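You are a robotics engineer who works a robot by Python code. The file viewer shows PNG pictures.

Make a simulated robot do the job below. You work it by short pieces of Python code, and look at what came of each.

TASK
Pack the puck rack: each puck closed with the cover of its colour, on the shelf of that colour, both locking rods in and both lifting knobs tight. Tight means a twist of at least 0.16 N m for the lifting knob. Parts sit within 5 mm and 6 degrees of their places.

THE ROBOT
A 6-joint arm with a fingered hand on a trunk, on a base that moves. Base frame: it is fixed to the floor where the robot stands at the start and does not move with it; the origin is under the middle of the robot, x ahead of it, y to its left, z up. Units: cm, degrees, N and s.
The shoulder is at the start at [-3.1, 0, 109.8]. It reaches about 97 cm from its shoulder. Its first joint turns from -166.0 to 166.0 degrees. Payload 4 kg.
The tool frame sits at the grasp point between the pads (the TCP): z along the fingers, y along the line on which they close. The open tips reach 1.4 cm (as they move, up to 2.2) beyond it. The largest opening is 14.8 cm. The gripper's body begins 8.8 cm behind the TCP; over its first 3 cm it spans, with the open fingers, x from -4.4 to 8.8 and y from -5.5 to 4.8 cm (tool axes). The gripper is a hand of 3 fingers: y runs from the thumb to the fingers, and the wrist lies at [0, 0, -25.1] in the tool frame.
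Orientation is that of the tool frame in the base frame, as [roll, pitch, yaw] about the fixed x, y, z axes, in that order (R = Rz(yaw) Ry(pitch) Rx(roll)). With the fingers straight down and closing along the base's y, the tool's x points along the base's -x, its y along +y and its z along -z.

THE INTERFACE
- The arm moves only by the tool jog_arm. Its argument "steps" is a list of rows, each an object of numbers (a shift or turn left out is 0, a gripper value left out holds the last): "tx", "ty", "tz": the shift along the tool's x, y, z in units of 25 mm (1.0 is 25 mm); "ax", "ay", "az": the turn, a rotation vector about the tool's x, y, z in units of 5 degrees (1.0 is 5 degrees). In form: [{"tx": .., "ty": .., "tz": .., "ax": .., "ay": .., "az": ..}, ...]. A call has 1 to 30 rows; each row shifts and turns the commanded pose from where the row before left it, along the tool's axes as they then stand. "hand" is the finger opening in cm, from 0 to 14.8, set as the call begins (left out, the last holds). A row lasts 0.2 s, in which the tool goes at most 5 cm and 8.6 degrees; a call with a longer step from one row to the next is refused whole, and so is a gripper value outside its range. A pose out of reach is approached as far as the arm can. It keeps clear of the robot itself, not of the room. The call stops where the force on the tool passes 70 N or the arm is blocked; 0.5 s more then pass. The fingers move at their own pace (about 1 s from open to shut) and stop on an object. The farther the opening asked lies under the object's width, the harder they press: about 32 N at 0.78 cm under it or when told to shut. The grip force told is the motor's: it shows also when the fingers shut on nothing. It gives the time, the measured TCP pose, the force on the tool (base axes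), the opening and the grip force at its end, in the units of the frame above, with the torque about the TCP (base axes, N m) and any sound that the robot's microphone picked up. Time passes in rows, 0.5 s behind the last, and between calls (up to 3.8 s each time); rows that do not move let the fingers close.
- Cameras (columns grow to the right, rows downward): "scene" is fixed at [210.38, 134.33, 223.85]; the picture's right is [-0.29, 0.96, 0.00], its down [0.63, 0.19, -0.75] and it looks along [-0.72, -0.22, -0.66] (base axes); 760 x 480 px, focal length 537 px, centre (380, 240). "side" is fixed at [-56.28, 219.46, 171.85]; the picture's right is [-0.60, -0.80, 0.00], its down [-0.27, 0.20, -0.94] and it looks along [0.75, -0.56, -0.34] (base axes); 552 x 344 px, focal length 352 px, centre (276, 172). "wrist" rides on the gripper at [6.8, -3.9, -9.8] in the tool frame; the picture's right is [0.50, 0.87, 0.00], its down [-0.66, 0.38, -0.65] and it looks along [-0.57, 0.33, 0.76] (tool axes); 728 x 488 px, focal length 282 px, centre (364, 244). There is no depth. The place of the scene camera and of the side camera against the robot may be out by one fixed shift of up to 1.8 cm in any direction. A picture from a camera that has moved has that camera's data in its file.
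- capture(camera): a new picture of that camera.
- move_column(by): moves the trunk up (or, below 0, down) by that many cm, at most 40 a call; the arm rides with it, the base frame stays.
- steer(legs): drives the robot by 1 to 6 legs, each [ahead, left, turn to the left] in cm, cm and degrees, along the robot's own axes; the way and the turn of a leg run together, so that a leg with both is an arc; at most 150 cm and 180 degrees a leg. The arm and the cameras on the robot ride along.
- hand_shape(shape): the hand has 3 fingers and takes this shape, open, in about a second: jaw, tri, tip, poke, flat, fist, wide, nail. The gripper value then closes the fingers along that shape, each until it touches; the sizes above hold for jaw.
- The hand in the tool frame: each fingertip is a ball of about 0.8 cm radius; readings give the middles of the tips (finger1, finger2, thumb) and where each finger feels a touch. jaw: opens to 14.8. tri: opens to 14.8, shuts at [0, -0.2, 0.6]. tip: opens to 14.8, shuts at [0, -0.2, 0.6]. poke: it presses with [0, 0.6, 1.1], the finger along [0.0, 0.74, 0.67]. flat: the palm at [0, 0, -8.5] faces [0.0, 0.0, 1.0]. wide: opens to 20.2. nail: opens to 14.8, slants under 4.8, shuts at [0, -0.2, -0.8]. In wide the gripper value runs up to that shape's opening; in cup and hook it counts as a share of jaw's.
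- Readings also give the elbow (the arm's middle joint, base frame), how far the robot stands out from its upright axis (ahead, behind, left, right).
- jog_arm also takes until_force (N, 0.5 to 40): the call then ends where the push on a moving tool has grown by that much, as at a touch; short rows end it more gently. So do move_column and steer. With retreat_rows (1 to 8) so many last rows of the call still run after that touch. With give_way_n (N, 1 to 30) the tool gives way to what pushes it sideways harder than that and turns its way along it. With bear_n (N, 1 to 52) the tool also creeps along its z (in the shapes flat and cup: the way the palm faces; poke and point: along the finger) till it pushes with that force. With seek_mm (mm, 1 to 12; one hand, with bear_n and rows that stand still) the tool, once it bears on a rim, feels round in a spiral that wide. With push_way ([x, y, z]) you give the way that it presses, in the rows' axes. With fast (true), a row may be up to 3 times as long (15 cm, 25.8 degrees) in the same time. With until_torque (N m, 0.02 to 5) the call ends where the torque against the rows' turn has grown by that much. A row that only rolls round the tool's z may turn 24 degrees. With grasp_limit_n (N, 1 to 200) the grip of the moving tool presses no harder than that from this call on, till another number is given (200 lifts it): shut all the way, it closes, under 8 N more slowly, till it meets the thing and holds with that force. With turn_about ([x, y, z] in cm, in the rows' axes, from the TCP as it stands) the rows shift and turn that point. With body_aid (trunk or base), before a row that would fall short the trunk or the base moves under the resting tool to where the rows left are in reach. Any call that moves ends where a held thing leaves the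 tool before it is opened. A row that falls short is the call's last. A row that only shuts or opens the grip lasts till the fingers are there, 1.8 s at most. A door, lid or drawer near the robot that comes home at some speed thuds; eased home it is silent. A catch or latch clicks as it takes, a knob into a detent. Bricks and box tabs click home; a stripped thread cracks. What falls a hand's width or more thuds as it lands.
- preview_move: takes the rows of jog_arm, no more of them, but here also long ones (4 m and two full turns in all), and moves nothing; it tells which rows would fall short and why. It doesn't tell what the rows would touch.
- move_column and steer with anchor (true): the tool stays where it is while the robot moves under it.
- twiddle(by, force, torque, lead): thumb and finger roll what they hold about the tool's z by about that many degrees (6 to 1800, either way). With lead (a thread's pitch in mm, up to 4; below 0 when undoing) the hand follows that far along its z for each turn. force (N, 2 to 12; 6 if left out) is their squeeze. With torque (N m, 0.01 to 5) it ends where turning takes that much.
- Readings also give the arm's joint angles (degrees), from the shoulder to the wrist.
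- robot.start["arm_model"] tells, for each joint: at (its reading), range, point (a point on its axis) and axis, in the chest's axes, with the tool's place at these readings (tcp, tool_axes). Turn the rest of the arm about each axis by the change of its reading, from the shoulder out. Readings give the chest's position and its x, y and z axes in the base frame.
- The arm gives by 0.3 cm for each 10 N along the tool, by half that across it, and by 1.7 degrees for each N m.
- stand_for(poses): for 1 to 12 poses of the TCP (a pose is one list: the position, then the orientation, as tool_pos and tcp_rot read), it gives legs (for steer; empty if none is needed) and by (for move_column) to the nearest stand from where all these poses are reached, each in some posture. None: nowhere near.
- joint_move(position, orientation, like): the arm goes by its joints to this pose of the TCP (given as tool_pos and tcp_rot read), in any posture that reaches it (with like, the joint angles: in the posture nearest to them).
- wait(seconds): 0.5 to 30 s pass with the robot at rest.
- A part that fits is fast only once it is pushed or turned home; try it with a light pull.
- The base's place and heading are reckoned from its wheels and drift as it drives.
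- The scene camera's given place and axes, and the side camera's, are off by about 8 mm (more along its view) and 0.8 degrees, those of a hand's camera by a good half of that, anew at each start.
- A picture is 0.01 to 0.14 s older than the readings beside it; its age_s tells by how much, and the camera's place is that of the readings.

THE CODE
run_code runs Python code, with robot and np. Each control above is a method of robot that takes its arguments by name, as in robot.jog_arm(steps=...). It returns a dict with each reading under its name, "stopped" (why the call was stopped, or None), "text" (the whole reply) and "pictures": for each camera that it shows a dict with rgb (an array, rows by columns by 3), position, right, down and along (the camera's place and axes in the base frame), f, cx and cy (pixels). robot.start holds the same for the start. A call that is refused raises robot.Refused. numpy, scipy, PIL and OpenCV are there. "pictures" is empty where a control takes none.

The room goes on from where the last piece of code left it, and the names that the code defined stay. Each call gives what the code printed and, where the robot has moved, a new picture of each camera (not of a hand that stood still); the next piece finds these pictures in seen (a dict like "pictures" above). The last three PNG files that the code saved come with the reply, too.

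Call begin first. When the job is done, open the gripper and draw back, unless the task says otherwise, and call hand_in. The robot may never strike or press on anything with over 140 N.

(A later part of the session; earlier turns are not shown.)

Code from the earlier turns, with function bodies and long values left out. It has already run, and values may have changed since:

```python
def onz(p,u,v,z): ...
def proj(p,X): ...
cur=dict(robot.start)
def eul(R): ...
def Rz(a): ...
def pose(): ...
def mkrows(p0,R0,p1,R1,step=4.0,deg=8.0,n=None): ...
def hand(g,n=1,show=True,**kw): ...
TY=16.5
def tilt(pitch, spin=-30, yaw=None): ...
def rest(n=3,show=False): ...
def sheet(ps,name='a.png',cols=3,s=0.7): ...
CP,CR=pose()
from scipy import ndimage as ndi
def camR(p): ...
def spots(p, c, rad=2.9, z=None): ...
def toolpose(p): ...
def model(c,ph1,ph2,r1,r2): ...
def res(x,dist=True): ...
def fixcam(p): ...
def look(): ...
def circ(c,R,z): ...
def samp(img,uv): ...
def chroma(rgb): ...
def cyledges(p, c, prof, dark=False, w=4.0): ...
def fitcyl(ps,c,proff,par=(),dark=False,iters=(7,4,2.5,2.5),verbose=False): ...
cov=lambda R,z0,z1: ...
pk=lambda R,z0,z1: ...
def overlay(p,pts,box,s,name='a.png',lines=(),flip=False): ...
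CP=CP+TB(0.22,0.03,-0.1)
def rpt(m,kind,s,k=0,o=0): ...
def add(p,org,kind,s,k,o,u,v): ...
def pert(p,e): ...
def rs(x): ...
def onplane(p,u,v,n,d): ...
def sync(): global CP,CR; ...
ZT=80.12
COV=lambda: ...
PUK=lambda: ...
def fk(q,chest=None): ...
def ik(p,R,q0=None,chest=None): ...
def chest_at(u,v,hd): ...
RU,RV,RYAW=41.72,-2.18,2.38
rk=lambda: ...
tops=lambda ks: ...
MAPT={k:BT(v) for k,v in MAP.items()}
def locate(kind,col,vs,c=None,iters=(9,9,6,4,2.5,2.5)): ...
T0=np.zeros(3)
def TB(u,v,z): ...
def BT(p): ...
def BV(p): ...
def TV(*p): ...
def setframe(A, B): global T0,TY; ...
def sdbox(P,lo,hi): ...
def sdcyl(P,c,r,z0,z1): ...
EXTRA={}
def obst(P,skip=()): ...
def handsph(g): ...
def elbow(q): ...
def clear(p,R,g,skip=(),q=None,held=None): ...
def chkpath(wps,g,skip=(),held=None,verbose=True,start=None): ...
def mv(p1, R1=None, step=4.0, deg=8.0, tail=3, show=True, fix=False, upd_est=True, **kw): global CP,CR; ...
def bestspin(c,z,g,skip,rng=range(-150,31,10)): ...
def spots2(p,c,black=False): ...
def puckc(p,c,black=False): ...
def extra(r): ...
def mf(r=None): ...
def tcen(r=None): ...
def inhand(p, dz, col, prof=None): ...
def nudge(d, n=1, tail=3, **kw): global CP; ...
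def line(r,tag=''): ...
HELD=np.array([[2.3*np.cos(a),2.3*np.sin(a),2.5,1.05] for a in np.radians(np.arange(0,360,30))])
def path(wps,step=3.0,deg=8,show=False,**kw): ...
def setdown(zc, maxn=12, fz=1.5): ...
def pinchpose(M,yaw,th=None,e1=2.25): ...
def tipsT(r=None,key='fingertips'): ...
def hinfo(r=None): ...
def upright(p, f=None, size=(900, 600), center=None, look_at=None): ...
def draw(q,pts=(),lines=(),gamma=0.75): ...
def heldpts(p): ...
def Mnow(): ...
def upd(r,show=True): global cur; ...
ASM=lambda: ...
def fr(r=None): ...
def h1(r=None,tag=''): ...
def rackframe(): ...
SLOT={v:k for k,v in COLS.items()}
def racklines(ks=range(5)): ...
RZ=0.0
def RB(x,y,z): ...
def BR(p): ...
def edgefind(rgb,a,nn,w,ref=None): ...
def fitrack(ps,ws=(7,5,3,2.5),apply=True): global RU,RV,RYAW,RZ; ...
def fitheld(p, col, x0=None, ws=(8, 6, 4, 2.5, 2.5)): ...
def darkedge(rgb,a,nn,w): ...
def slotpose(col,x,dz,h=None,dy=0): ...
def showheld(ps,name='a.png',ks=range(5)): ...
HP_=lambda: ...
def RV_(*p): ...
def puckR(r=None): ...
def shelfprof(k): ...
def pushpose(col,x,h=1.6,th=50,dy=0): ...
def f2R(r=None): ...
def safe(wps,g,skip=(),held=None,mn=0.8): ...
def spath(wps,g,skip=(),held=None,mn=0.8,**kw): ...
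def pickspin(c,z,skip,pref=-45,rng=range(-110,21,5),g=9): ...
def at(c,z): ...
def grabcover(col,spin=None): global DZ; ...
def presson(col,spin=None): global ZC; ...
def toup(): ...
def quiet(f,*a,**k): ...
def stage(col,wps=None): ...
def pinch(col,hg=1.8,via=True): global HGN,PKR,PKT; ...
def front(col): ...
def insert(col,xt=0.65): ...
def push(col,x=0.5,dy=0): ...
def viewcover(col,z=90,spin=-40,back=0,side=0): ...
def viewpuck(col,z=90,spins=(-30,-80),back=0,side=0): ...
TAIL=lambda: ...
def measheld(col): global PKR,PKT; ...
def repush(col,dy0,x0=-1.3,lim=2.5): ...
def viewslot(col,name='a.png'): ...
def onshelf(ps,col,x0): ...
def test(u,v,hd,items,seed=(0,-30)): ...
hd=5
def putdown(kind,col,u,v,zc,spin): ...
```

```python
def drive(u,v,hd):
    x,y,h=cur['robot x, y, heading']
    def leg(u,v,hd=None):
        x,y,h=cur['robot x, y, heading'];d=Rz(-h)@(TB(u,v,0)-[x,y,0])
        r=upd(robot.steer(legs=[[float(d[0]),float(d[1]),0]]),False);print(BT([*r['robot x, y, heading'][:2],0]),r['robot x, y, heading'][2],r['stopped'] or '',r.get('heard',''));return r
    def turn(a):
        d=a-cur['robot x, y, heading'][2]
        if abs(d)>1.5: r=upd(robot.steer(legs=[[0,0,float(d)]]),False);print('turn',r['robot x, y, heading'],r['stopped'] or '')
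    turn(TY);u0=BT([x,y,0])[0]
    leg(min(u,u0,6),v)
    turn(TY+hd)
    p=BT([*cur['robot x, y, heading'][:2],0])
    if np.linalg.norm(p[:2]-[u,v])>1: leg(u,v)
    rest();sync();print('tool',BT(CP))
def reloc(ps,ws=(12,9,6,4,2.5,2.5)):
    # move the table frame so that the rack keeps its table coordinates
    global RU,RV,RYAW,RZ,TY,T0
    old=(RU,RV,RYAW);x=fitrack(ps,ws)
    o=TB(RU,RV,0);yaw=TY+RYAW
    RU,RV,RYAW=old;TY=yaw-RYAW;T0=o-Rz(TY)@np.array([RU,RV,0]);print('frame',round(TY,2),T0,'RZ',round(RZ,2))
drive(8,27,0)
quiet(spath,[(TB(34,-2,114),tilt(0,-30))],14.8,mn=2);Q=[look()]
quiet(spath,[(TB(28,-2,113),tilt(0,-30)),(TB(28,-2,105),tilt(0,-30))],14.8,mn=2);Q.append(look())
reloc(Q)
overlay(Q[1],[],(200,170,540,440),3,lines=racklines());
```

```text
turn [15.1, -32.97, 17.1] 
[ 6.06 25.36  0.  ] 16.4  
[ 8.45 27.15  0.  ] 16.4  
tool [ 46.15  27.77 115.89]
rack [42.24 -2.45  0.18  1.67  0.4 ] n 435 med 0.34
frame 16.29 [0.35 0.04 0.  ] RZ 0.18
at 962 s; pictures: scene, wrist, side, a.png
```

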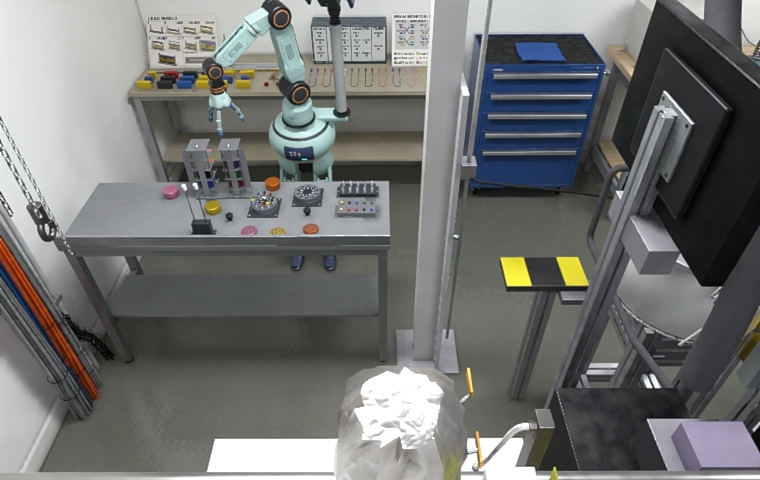

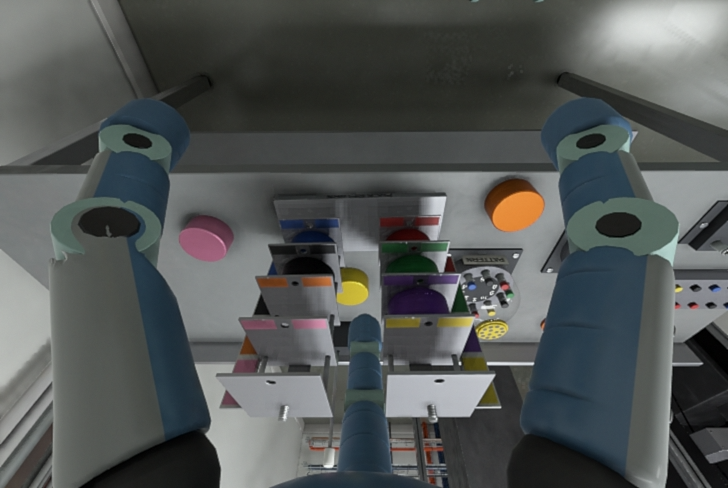

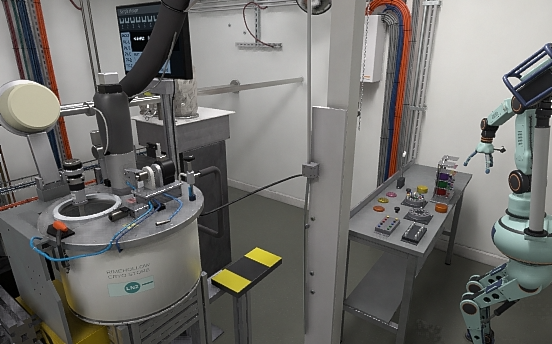

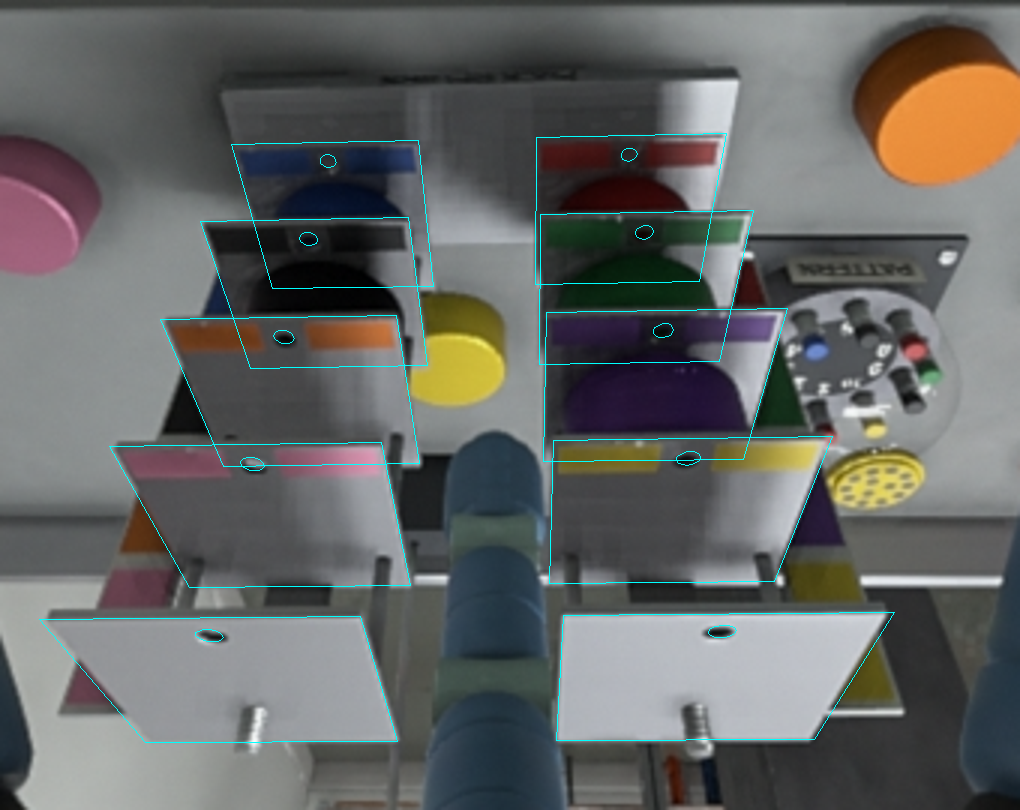

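```python
RZ=0.06
EXTRA['dome']=(np.array([57.1,17.7]),5.8,80,89)
quiet(spath,[(TB(28,5,110),tilt(0,-30)),(TB(45,26,108),tilt(0,-30)),(TB(62,34,96),tilt(0,-30))],14.8,mn=2)
viewpuck('orange',z=91,back=3,spins=(-30,-80))
viewpuck('yellow',z=93,back=3,spins=(-80,-30))
viewpuck('pink',z=93,back=3,spins=(-30,10))
p=look()
quiet(spath,[(TB(62,22,97),tilt(0,-30)),(TB(43,22,97),tilt(0,-30))],14.8,mn=1.5)
viewcover('orange',side=2,spin=-30);hand(9,n=2,show=False);grabcover('orange',spin=-30)
quiet(spath,[(TB(42,22,96),CR),(TB(66,37,95),CR)],6.3,held=HELD,mn=1.5)
ok,p=presson('orange')
```

```text
Traceback (most recent call last):
  File "code49", line 11, in viewpuck
    quiet(spath,[(at(c,z)+TV(-back,side,0),tilt(0,sp_))],14.8,mn=1.5);p=look();a=puckc(p,c,col=='black')
    ~~~~~^^^^^^^^^^^^^^^^^^^^^^^^^^^^^^^^^^^^^^^^^^^^^^^^^^^^^^^^^^^^
  File "code47", line 4, in quiet
    with contextlib.redirect_stdout(io.StringIO()): return f(*a,**k)
                                                           ~^^^^^^^^
  File "code45", line 11, in spath
    safe(wps,g,skip,held,mn);return path(wps,**kw)
    ~~~~^^^^^^^^^^^^^^^^^^^^
  File "code45", line 8, in safe
    if c[0]<mn or ie>0.15: raise RuntimeError(f'path: {BT(w[0])} {c} ik {ie:.2f} q {q.round(0)}')
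                           ^^^^^^^^^^^^^^^^^^^^^^^^^^^^^^^^^^^^^^^^^^^^^^^^^^^^^^^^^^^^^^^^^^^^^^
RuntimeError: path: [68.38 39.09 91.  ] (-0.29, 'shelf', 34) ik 0.00 q [-11.  46.   0.  63.  -2.  63. -49.]
at 966 s; pictures: scene, wrist, side
```

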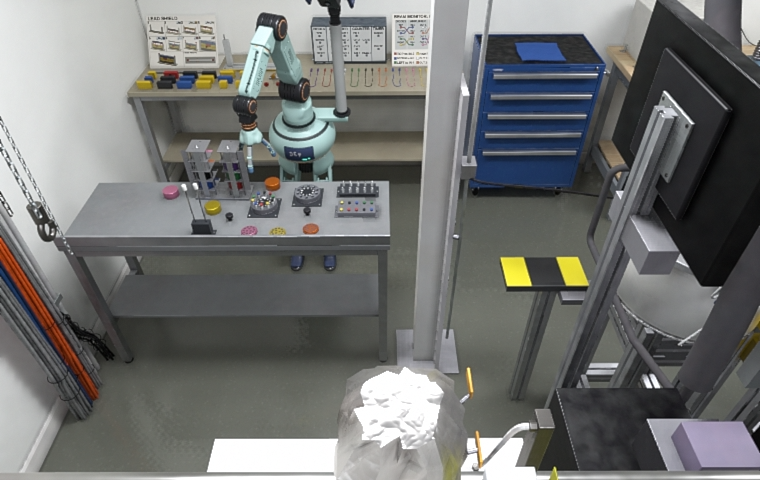

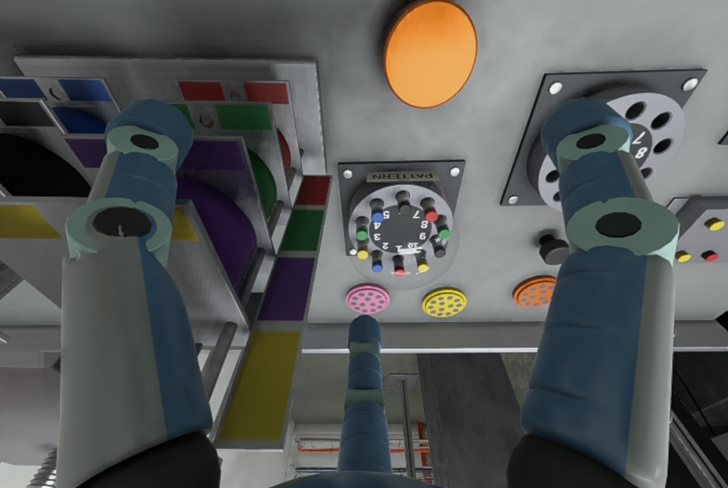

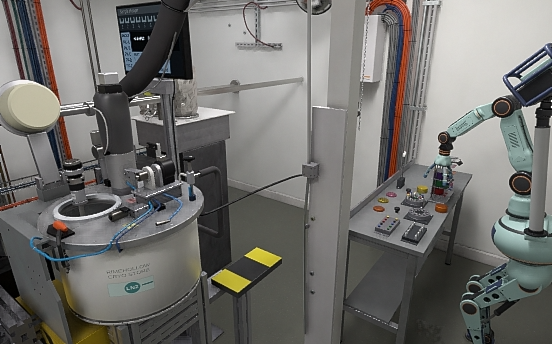

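```python
print(cur['text']);print(BT(CP),BT(pose()[0]),BV(eul(CR)),clear(*pose(),14.8))
print(BR(np.array([pose()[0]+pose()[1]@np.array(t) for t in cur['fingertips']])))
rk_=Q[1]
print(robot.preview_move(steps=mkrows(*pose(),TB(36,22,100),tilt(0,-30)))['text'])
```

```text
t: 966.2
tool_pos: [39.91, 26.5, 97.9]
tcp_rot: [-179.9, 0.2, 165.6]
wrist_force: [-3.6, 4.3, -4.0]
mean force: [-4.35, 2.78, -2.19]
torque: [-0.07, -0.19, -0.31]
finger_gap: 14.79
grip_force: 0.2
shape: jaw
fingertips: [[7.14, 4.12, 0.57], [-7.05, 4.16, 0.58], [-0.04, -8.07, 0.52]]
touch: [-, -, [-0.46, -6.08, -6.99]]
joint angles: [18.5, 10.1, 0.0, 115.6, 3.8, 45.8, -80.2]
elbow: [12.29, 28.63, 144.08]
joints allow a turn about the tool's z of: [250.0, -90.0]
trunk travel left (down, up): [-25.1, 6.6]
robot x, y, heading: [-0.02, 28.26, 16.4]
stands out: [47.1, 29.2, 35.2, 26.0]
chest position: [-6.02, 26.52, 110.42]
chest axes: [[0.9477, 0.2801, -0.1532], [-0.2835, 0.959, -0.0004], [0.1468, 0.0438, 0.9882]]
[45.39 14.3  97.9 ] [45.39 14.3  97.9 ] [-172.73   50.54  166.08] (-0.86, 'shelf', 34)
[[ 0.64 23.55 97.24]
 [12.57 15.87 97.28]
 [ 0.03  9.42 97.33]]
every row is in reach
fingertips at the last pose, as now bent (base frame): [[22.9, 36.5, 99.5], [36.7, 33.3, 99.4], [27.0, 23.0, 99.4]]
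at 966 s; pictures: scene, wrist, side
```

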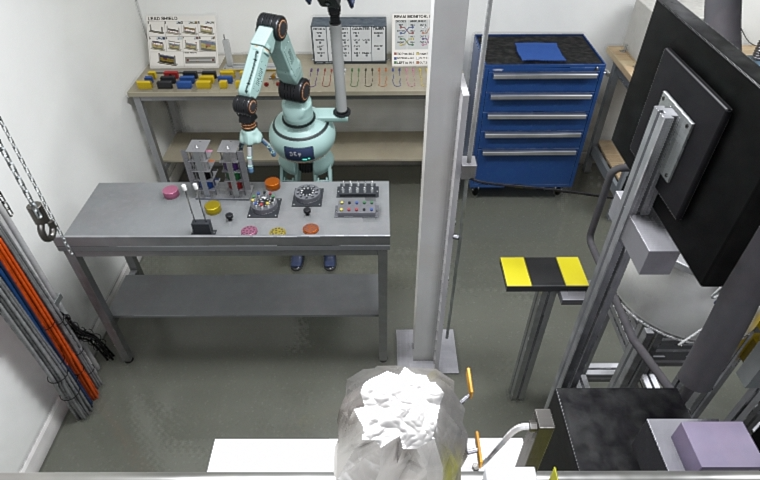

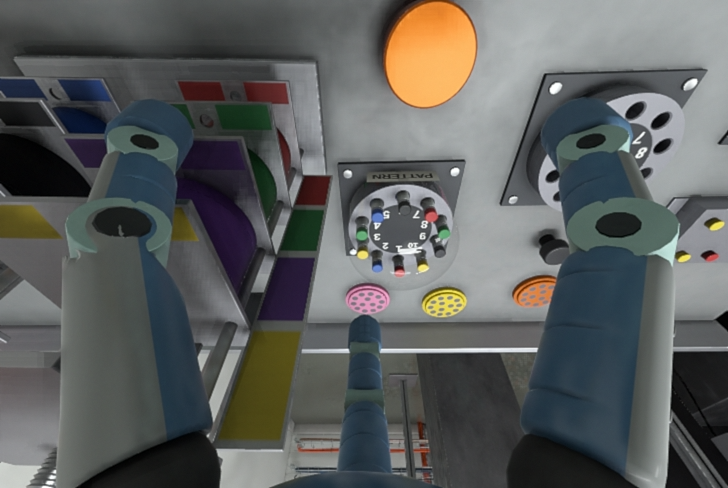

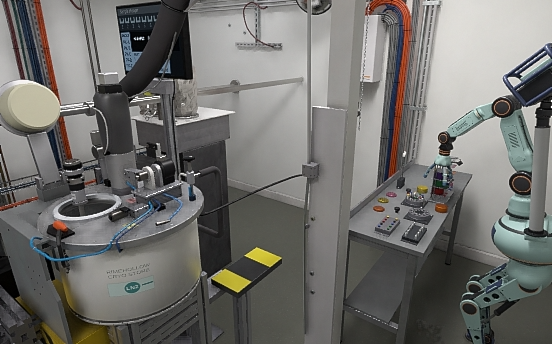

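```python
p0,R0=pose()
for d in [(-0.5,1,0),(-1,2,0),(-1.5,4,0),(-2,8,0)]: print(d,clear(p0+TV(*d),R0,14.8))
r=nudge(TV(-1,2,0),n=4,until_force=6);h1();print(BT(r['tool_pos']))
r=nudge(TV(-1,6,0),n=6,until_force=4);h1();print(BT(r['tool_pos']))
rest();sync()
p=look();fitrack([p],apply=False)
print(robot.preview_move(steps=mkrows(*pose(),TB(28,5,110),tilt(0,-30),8)+mkrows(TB(28,5,110),tilt(0,-30),TB(45,26,108),tilt(0,-30),3))['text'])
```

```text
(-0.5, 1, 0) (-0.75, 'shelf', 34)
(-1, 2, 0) (0.24, 'shelf', 34)
(-1.5, 4, 0) (2.26, 'shelf', 34)
(-2, 8, 0) (6.28, 'shelf', 33)
 t 967.9 gap 14.77 gf 0.1 r [8.24 8.19 8.22] touch [] F [-0.03  0.08  0.45]  
[44.56 16.16 97.95]
 t 971.1 gap 14.77 gf 0.0 r [8.24 8.19 8.22] touch [] F [-0.14 -0.12  0.18]  
[43.4  22.03 97.8 ]
Traceback (most recent call last):
  File "code70", line 7, in <module>
    p=look();fitrack([p],apply=False)
             ~~~~~~~^^^^^^^^^^^^^^^^^
  File "code38", line 41, in fitrack
    s_=least_squares(lambda x:np.r_[np.concatenate([((proj(p,W3(x,L[i]))-F)*NN).sum(1)-x[4] for p,i,F,NN in E]),x[4]*3],x,loss='cauchy',f_scale=0.5);x=s_.x
  File "code38", line 41, in <lambda>
    s_=least_squares(lambda x:np.r_[np.concatenate([((proj(p,W3(x,L[i]))-F)*NN).sum(1)-x[4] for p,i,F,NN in E]),x[4]*3],x,loss='cauchy',f_scale=0.5);x=s_.x
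                                    ~~~~~~~~~~~~~~^^^^^^^^^^^^^^^^^^^^^^^^^^^^^^^^^^^^^^^^^^^^^^^^^^^^^^^^^^^^^
ValueError: need at least one array to concatenate
at 972 s; pictures: scene, wrist, side
```

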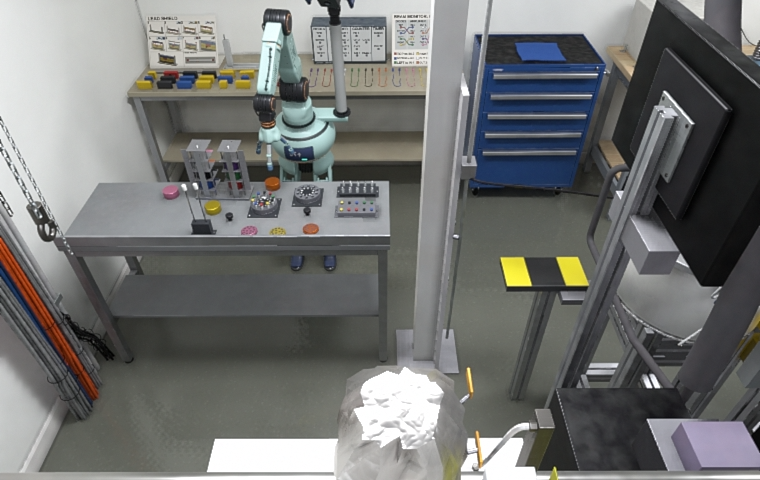

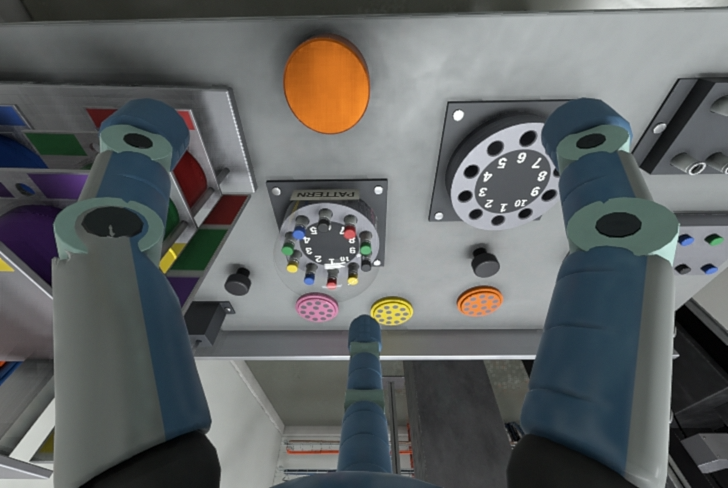

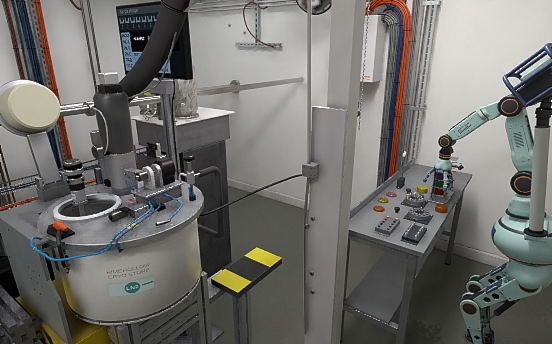

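```python
rows=mkrows(*pose(),TB(28,5,110),tilt(0,-30),8)+mkrows(TB(28,5,110),tilt(0,-30),TB(45,26,108),tilt(0,-30),3)
print(len(rows),robot.preview_move(steps=rows)['text'])
overlay(p,[],(0,50,300,350),4,lines=racklines()+[[RB(-1.32,-12,80.96),RB(-1.32,12,80.96),RB(9.5,12,80.96)]]);
import inspect
print(np.round(mkrows(TB(28,5,110),tilt(0,-30),TB(45,26,108),tilt(0,-30),3)[0]['tx'],2))
```

```text
14 would fall short: row 5, 6, 7, 8, 9, 10, 11, 12, 13, 14 (row 5: the arm would meet the robot's body; short by 1.6 cm and 0.0 degrees; another posture of the arm reaches the last pose; with body_aid the robot looks for a place from which the rows are in reach)
fingertips at the last pose, as now bent (base frame): [[30.3, 43.3, 107.5], [44.1, 39.9, 107.5], [34.3, 29.7, 107.5]]
-0.17
at 972 s; pictures: scene, wrist, side, a.png
```

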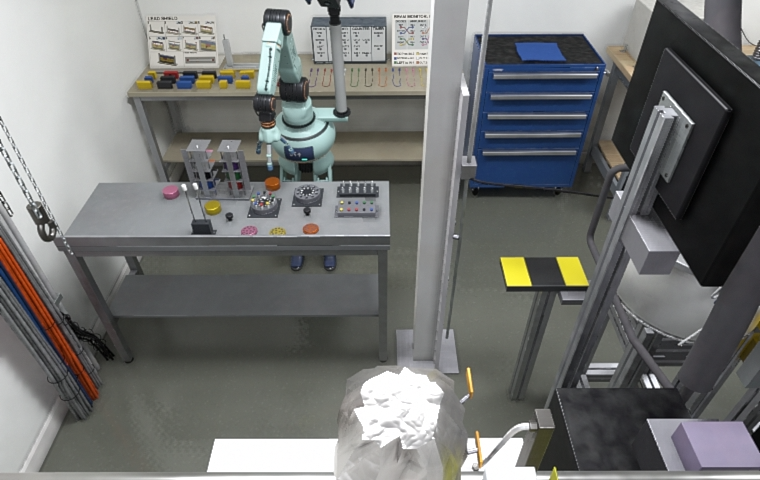

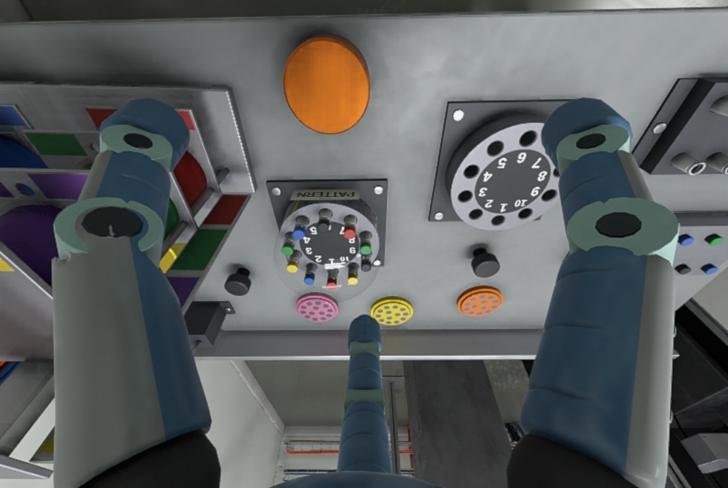

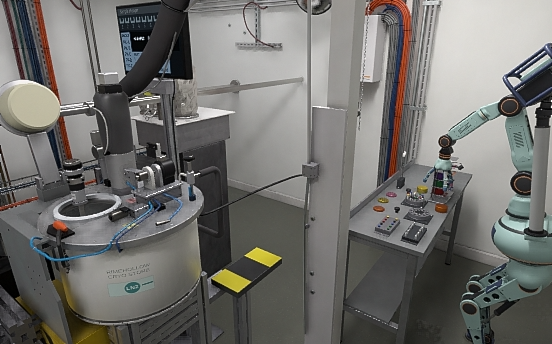

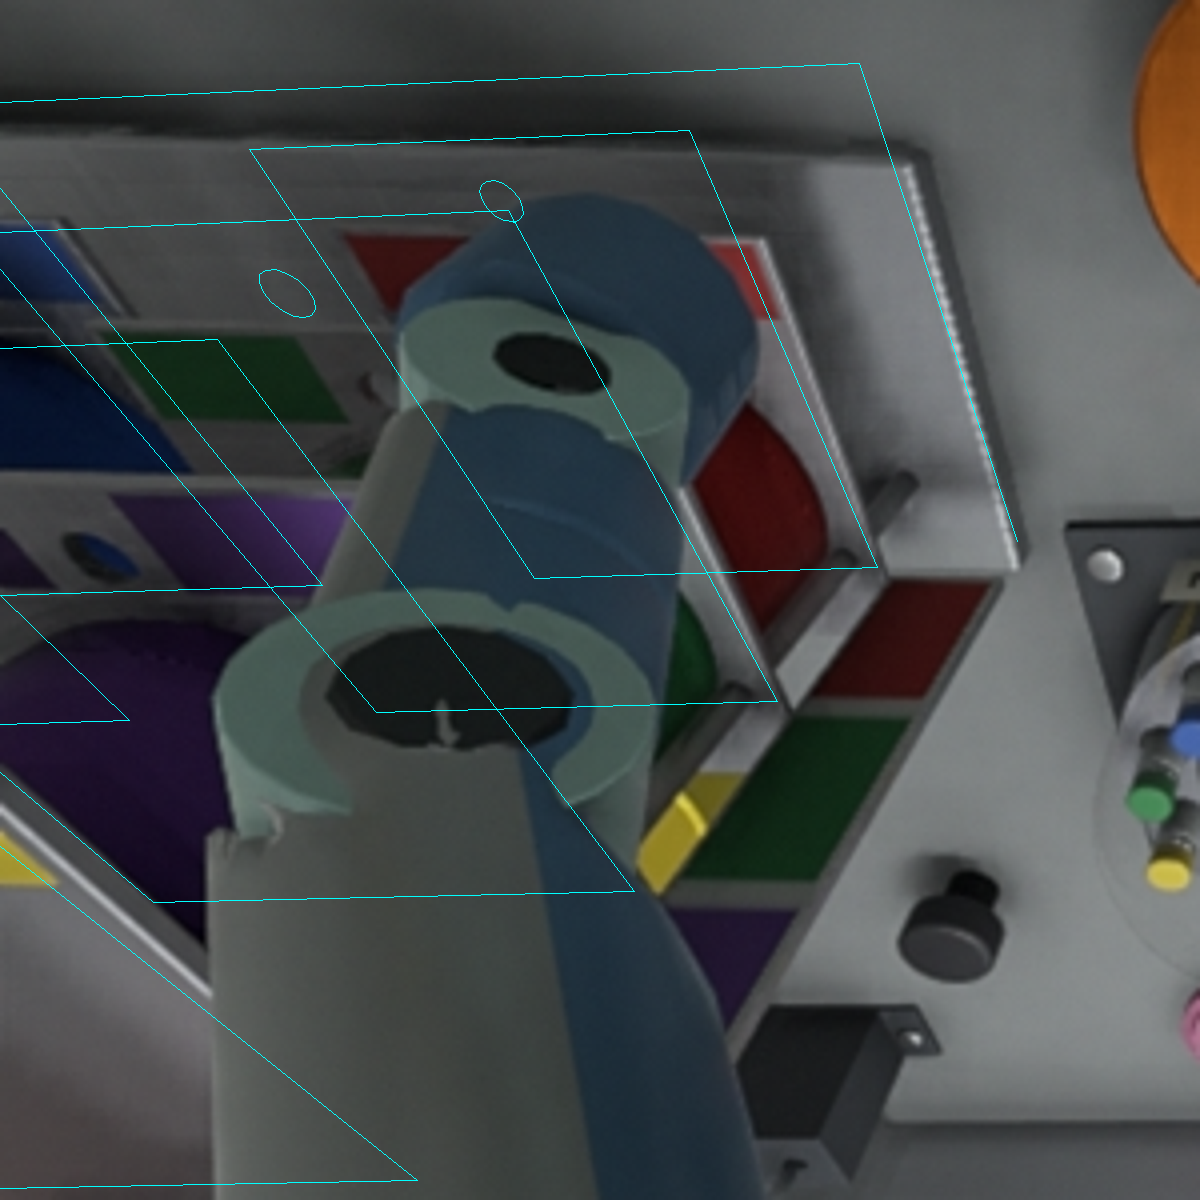

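```python
def goc(p1,R1=None,step=4.0,deg=8.0,tail=3,show=True,**kw):
    global CP,CR
    p1=np.array(p1,float)
    if R1 is None: R1=CR
    rows=mkrows(CP,CR,p1,R1,step,deg)+[dict(tx=0.0)]*tail
    while rows:
        r=robot.jog_arm(steps=rows[:30],**kw);rows=rows[30:]
        upd(r,False)
        if r['stopped'] or 'short' in r['text']: break
    CP,CR=p1,R1
    p,R=pose()
    if not r['stopped'] and ('short' in r['text'] or np.linalg.norm(p-p1)>1.5):
        txt=r['text'];rest();sync();raise RuntimeError('move fell short: '+txt)
    return r
def nudge(d,n=1,tail=3,**kw):
    global CP
    d=np.array(d,float)
    rows=mkrows(CP,CR,CP+d,CR,n=n)+[dict(tx=0.0)]*tail
    r=robot.jog_arm(steps=rows,**kw);upd(r,False);CP=CP+d
    if not r['stopped'] and 'short' in r['text']:
        txt=r['text'];rest();sync();raise RuntimeError('move fell short: '+txt)
    return r
def spath(wps,g,skip=(),held=None,mn=0.8,**kw):
    safe(wps,g,skip,held,mn)
    for st in (4,6,9):
        rows=[];p0,R0=CP,CR
        for p1,R1 in wps: rows+=mkrows(p0,R0,p1,R1,st,st*2.5);p0,R0=np.array(p1,float),R1
        if len(rows)<=30: break
    t=robot.preview_move(steps=rows[:30])['text']
    if not t.startswith('every'): raise RuntimeError('preview: '+t)
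    return path(wps,**kw)
RACK0=(RU,RV,RYAW)
a=BT(onz(p,908/4,50+162/4,80.96));b=BT(onz(p,1018/4,50+568/4,80.96));c=BT(onz(p,0,50+135/4,80.96))
print(a,b,c,'was',BT(RB(-1.32,12,80.96)))
yaw=np.degrees(np.arctan2(-(a-c)[0],(a-c)[1]));print(yaw,np.degrees(np.arctan2((b-a)[1],(b-a)[0])))
RYAW=yaw;RU,RV=(a-Rz(yaw)@[-1.32,12,0])[:2];print(RU,RV,RYAW)
fitrack([p],ws=(9,7,5,3,2.5));RZ=0.06
def refreshin():
    for k in list(EXTRA):
        if k.startswith('in '):
            s,kk=SLOT[k[3:]];EXTRA[k]=(BT(RB(4.4,6.5*s,0)),3.35,85.03+5.01*kk,89.03+5.01*kk)
refreshin()
spath([(TB(42,22,114),tilt(0,-30)),(TB(40,-1,114),tilt(0,-30))],14.8,mn=2);Q=[look()]
spath([(TB(33,-4,114),tilt(0,-30)),(TB(30,-6,105),tilt(0,-30))],14.8,mn=2);Q.append(look())
fitrack(Q);RZ=0.06;refreshin();print('moved by',np.array([RU,RV,RYAW])-RACK0)
print('yellow cover',BT(locate('cov','yellow',Q)[0]),MAPT['cov','yellow'],'orange',BT(locate('cov','orange',Q)[0]),MAPT['cov','orange'])
overlay(Q[1],[],(200,150,600,450),3,lines=racklines());
```

```text
[41.67 10.25 80.96] [51.52 10.07 80.96] [41.2  -8.63 80.96] was [39.86  9.86 81.02]
-1.4351836052417977 -1.0413108561942555
42.68934459438777 -1.7782471056293794 -1.4351836052417977
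rack [42.61 -1.56  0.08 -1.44  0.6 ] n 43 med 0.36
T [ 39.82  -0.94 114.4 ] err [-0.18  0.06  0.4 ] [ 0.12 -0.19 -0.09] F [-0.66 -0.12 -0.8 ] gap 14.77 gf 0.0 q [  43.    5.    0.   96.    6.   73. -104.]  
T [ 29.98  -5.88 104.76] err [-0.02  0.12 -0.24] [ 0.04 -0.14 -0.09] F [-0.34 -0.11 -0.5 ] gap 14.77 gf 0.1 q [  56.    6.    0.  112.    9.   57. -121.]  
rack [42.47 -1.57  0.07 -1.42  0.39] n 391 med 0.32
moved by [ 0.82  0.51 -3.69]
yellow cover [58.45 -3.94 83.35] [58.43 -4.02 83.35] orange [41.06 18.99 83.35] [41.59 19.03 83.35]
at 978 s; pictures: scene, wrist, side, a.png
```

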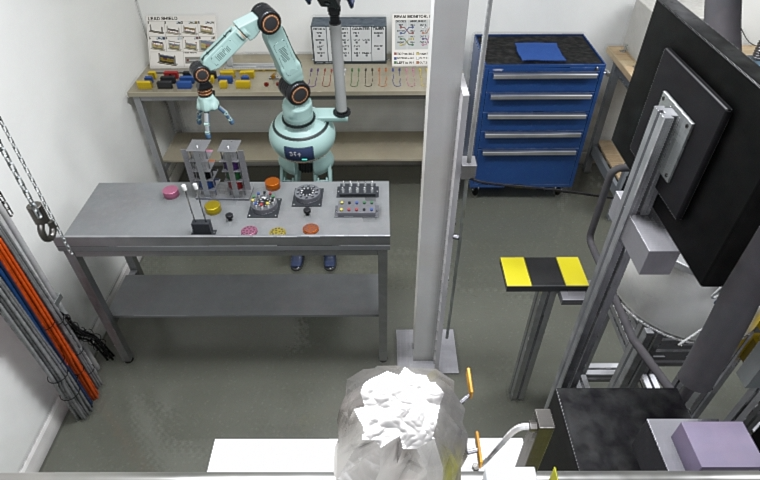

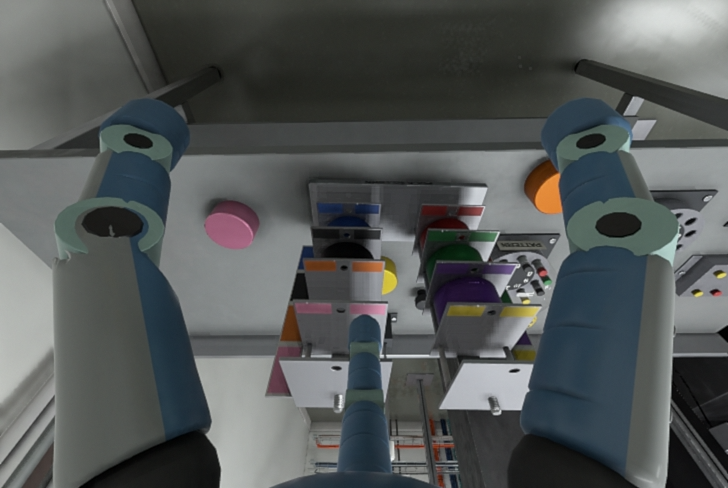

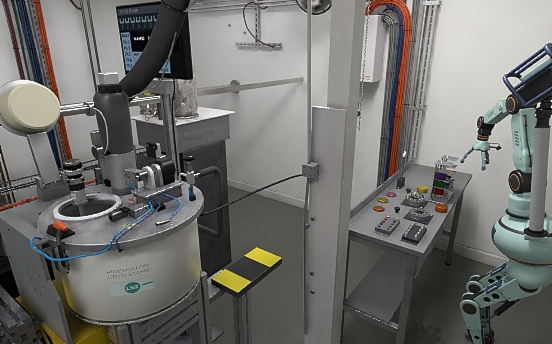

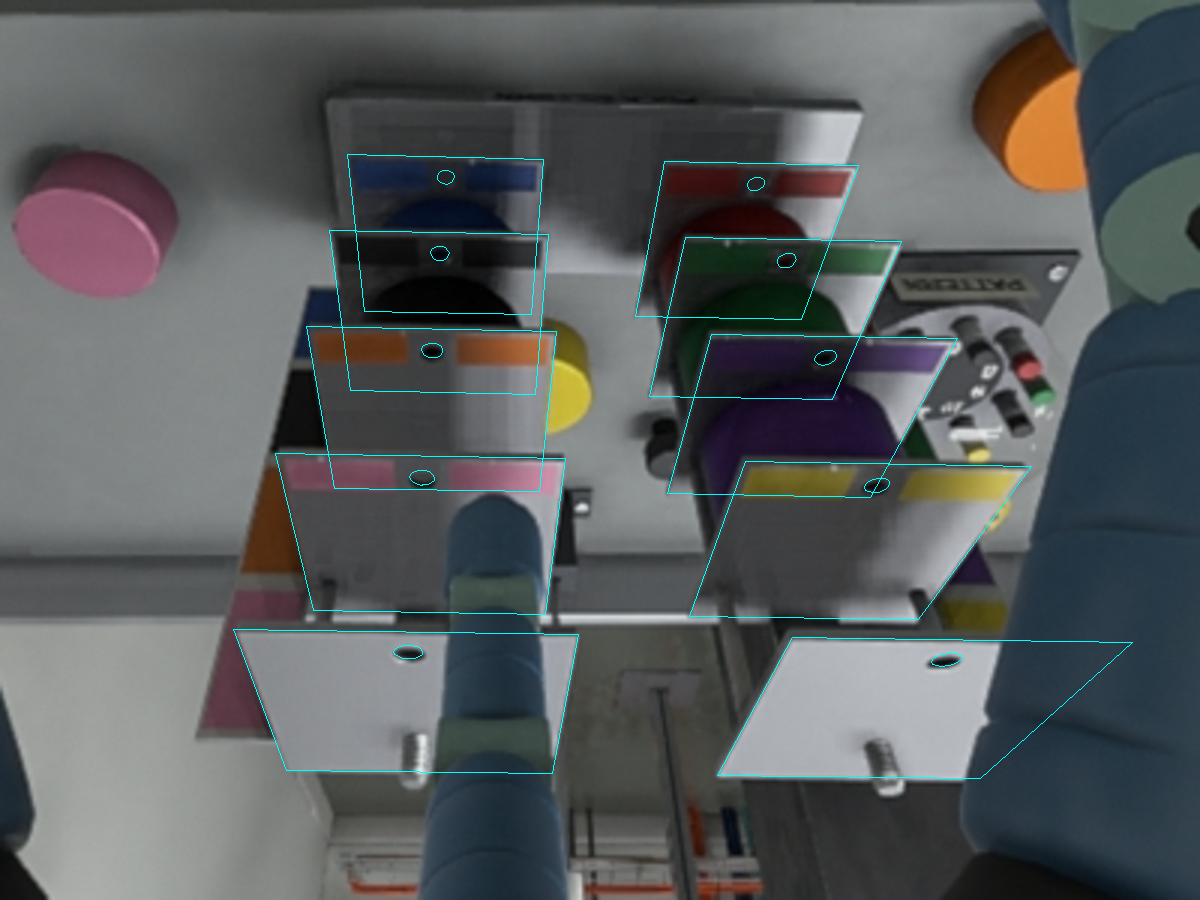

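```python
spath([(TB(33,-4,114),tilt(0,-30)),(TB(42,10,114),tilt(0,-30)),(TB(47,26,110),tilt(0,-30)),(TB(62,34,97),tilt(0,-30))],14.8,mn=2)
viewpuck('orange',z=91,back=3,spins=(-30,-80))
viewpuck('yellow',z=93,back=3,spins=(-80,-30))
viewpuck('pink',z=93,back=3,spins=(-30,10))
```

```text
Traceback (most recent call last):
  File "code73", line 2, in <module>
    spath([(TB(33,-4,114),tilt(0,-30)),(TB(42,10,114),tilt(0,-30)),(TB(47,26,110),tilt(0,-30)),(TB(62,34,97),tilt(0,-30))],14.8,mn=2)
    ~~~~~^^^^^^^^^^^^^^^^^^^^^^^^^^^^^^^^^^^^^^^^^^^^^^^^^^^^^^^^^^^^^^^^^^^^^^^^^^^^^^^^^^^^^^^^^^^^^^^^^^^^^^^^^^^^^^^^^^^^^^^^^^^^
  File "code72", line 25, in spath
    safe(wps,g,skip,held,mn)
    ~~~~^^^^^^^^^^^^^^^^^^^^
  File "code45", line 8, in safe
    if c[0]<mn or ie>0.15: raise RuntimeError(f'path: {BT(w[0])} {c} ik {ie:.2f} q {q.round(0)}')
                           ^^^^^^^^^^^^^^^^^^^^^^^^^^^^^^^^^^^^^^^^^^^^^^^^^^^^^^^^^^^^^^^^^^^^^^
RuntimeError: path: [ 33.  -4. 114.] (1.95, 'shelf', 15) ik 0.00 q [  53.    1.    0.  102.    7.   72. -115.]
at 978 s; pictures: none, as the robot has not moved
```

```python
spath([(TB(30,-6,114),tilt(0,-30)),(TB(42,6,114),tilt(0,-30)),(TB(47,26,112),tilt(0,-30)),(TB(62,34,97),tilt(0,-30))],14.8,mn=2)
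viewpuck('orange',z=91,back=3,spins=(-30,-80))
viewpuck('yellow',z=93,back=3,spins=(-80,-30))
viewpuck('pink',z=93,back=3,spins=(-30,10))
```

```text
T [62.24 33.91 97.  ] err [ 0.24 -0.09  0.  ] [ 0.04 -0.14 -0.09] F [-0.23  0.28  0.3 ] gap 14.77 gf 0.0 q [ -7.  31.   0.  82.  -1.  59. -52.]  
puck (array([71.  , 39.5 , 81.33]), (13, 0.001, 81.25))
puck (array([70.96, 39.44, 81.33]), (13, 0.001, 81.22))
puck (array([73.62, 26.12, 81.33]), (13, 0.002, 81.36))
puck (array([73.75, 26.11, 81.33]), (13, 0.002, 81.38))
puck (array([72.62, 14.29, 81.33]), (13, 0.002, 81.37))
puck (array([72.67, 14.32, 81.33]), (13, 0.003, 81.4))
at 996 s; pictures: scene, wrist, side
```

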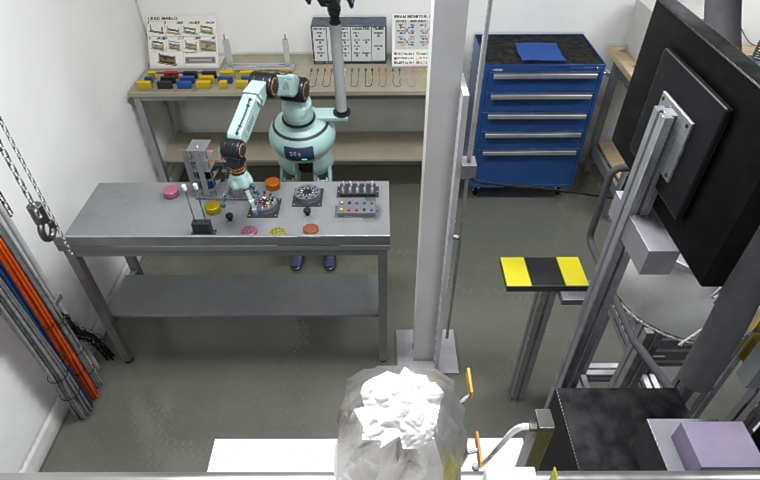

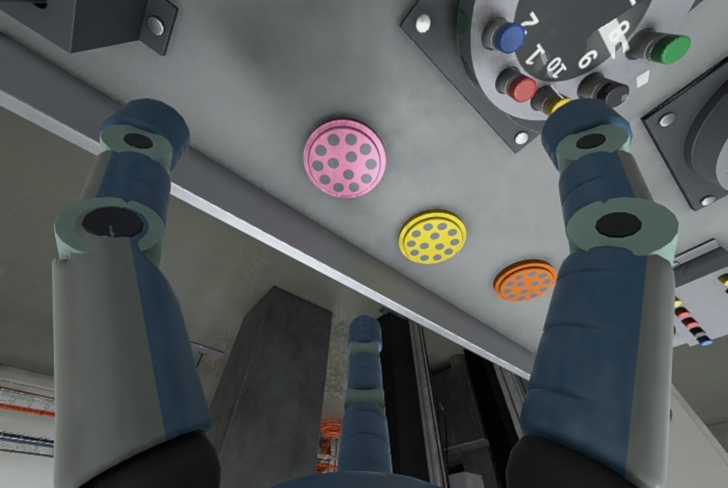

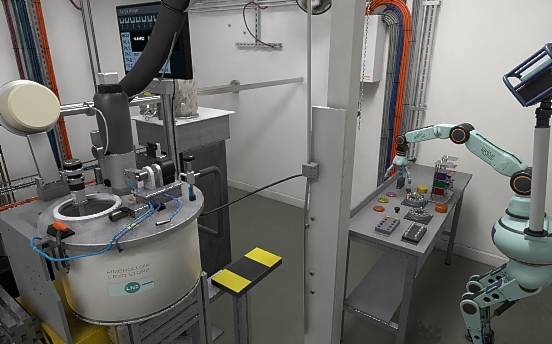

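```python
quiet(spath,[(TB(64,24,97),tilt(0,-30)),(TB(44,24,97),tilt(0,-30))],14.8,mn=1.5)
viewcover('orange',z=92,side=4,back=-1,spin=-30);hand(9,n=2,show=False);grabcover('orange',spin=-30)
quiet(spath,[(TB(42,22,96),CR),(TB(66,37,95),CR)],6.3,held=HELD,mn=1.5)
ok,p=presson('orange')
```

```text
cover [41.15 18.9  83.35] (69, np.float64(0.2224893650625277)) diff [-0.44 -0.12  0.  ]
spin -30 None
T [41.36 18.66 87.59] err [ 0.22 -0.25  0.09] [-0.09  0.05  0.11] F [-0.25 -0.14 -1.4 ] gap 9.06 gf 0.1 q [ 13.  17.   0. 129.   4.  26. -77.]  
 t 1008.1 gap 6.08 gf 25.0 r [3.92 3.7  3.71] touch [1, 1, 1] F [0.02 0.11 0.2 ]  
dz 2.6899999999999977 F [ 0.25  0.2  -0.41] cen [ 0.08 -0.03  3.29]
spin -45 2.22
T [70.81 39.5  89.08] err [-0.17  0.03  0.08] [ 0.   -0.14  0.11] F [-0.46 -0.49 -0.4 ] gap 6.07 gf 24.0 q [-11.  52.   0.  54.  -2.  66. -34.]  {'touch': [[3.05, 1.56, 0.55], [-2.78, 1.67, 0.5], [0.21, -3.32, 0.44]]}
in hand (array([0.02, 0.04]), 56, np.float64(0.24)) [array([0.1 , 0.01, 3.33])]
T [71.03 39.38 84.41] err [ 0.03 -0.04 -0.18] [-0.07 -0.17  0.08] F [ 0.02 -0.63 -0.2 ] gap 6.07 gf 24.5 q [-10.  56.   0.  54.  -2.  62. -34.]  {'touch': [[2.99, 1.59, 0.48], [-2.77, 1.64, 0.5], [0.1, -3.32, 0.54]]}
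 cmd [71.01 39.39 83.33] pos [71.13 39.42 83.54] F [-1.22  0.38  2.47] T [-0.02  0.08 -0.03] gap 6.13 gf 25.5  {'heard': 'snap'}
pressed cmd [71.01 39.39 82.88] pos [71.12 39.38 83.52] F [-0.75  0.68 10.19] T [-0.06  0.1   0.  ] gap 6.14 gf 26.2  
seat height 80.83 snap True
weight [-0.16 -0.06 -0.95]
at 1026 s; pictures: scene, wrist, side
```

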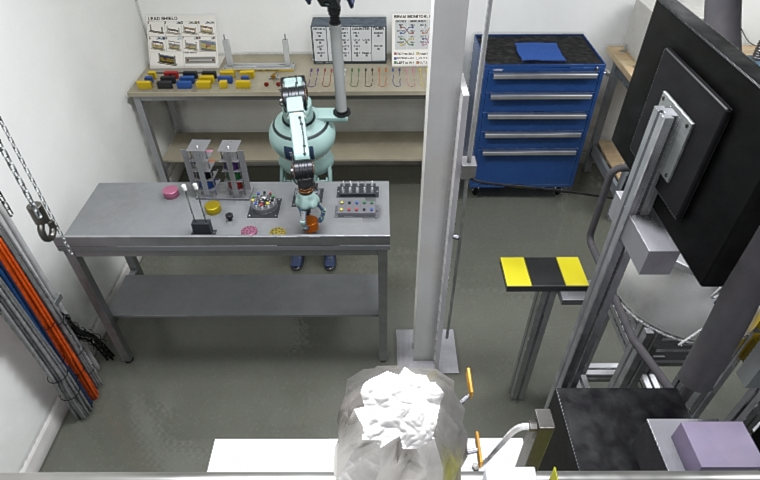

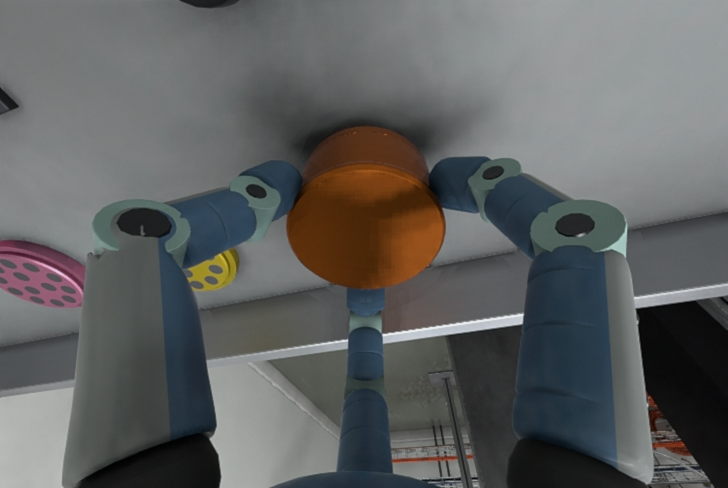

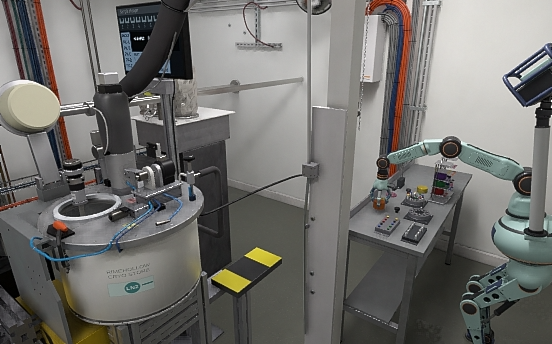

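```python
def edgeat(p,v):
    # table front edge (top corner) from the brightness step
    out=[]
    for dv in (-9,-8,-7,7,8,9):
        us=np.arange(35.8,38.4,0.02);uv=proj(p,np.array([TB(u,v+dv,ZT) for u in us]));g=np.gradient(ndi.gaussian_filter1d(samp(p['rgb'].astype(float),uv).mean(1),2))
        out.append(us[np.argmax(g)])
    print('edge',np.round(out,2));return np.median(out)
quiet(spath,[(TB(70,38,95),CR),(TB(42,22,96),tilt(0,-30)),(TB(39.5,19.5,89),tilt(0,-30))],6.3,held=HELD,mn=1.5)
r=upd(robot.wait(seconds=1.5),False);print(mf(r))
p=look();e=edgeat(p,19.5)
assert 36.3<e<37.6
putdown('asm','orange',e+2.1,19.5,ZC,-30)
c=TB(*MAPT['cov','yellow'])
print(bestspin(c,82.8,9,[('cov','yellow')],range(-200,-99,10)))
wps=[(TB(42,22,114),tilt(0,-60)),(TB(60,4,113),tilt(0,-150)),(TB(60.5,-3,100),tilt(0,-150)),(TB(60,-4,90),tilt(0,-150)),(at(c,82.8),tilt(0,-150))]
chkpath(wps,9,skip=[('cov','yellow'),'table']);
```

```text
[-0.06  0.03 -1.37]
edge [37.08 37.06 37.04 36.82 36.72 36.74]
set cmd [39.   19.52 83.37] pos [38.96 19.3  83.48] F [0.09 0.63 2.44] T [-0.08 -0.01  0.03] gap 6.09 gf 24.6  
[(0.97, -200), (0.88, -190), (1.22, -180), (1.89, -170), (2.61, -160), (2.7, -150), (2.42, -140), (1.84, -130), (1.4, -120), (1.1, -110), (0.93, -100)]
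  wp [ 42.  22. 114.] clear (6.07, 'shelf', 57) ikerr 0.0 dq 4 q [  9.  -8.   0. 109.   1.  70. -39.]
  wp [ 60.   4. 113.] clear (6.9, 'rack', 30) ikerr 0.0 dq 6 q [25. 29.  0. 59.  4. 85. 35.]
  wp [ 60.5  -3.  100. ] clear (3.41, 'rod1', 9) ikerr 0.0 dq 2 q [30. 39.  0. 63.  5. 71. 29.]
  wp [60. -4. 90.] clear (3.51, 'rod1', 9) ikerr 0.0 dq 2 q [30. 45.  0. 68.  5. 59. 28.]
  wp [58.43 -4.02 82.8 ] clear (2.7, 'shelf', 60) ikerr 0.0 dq 2 q [30. 49.  0. 73.  6. 50. 27.]
at 1044 s; pictures: scene, wrist, side
```

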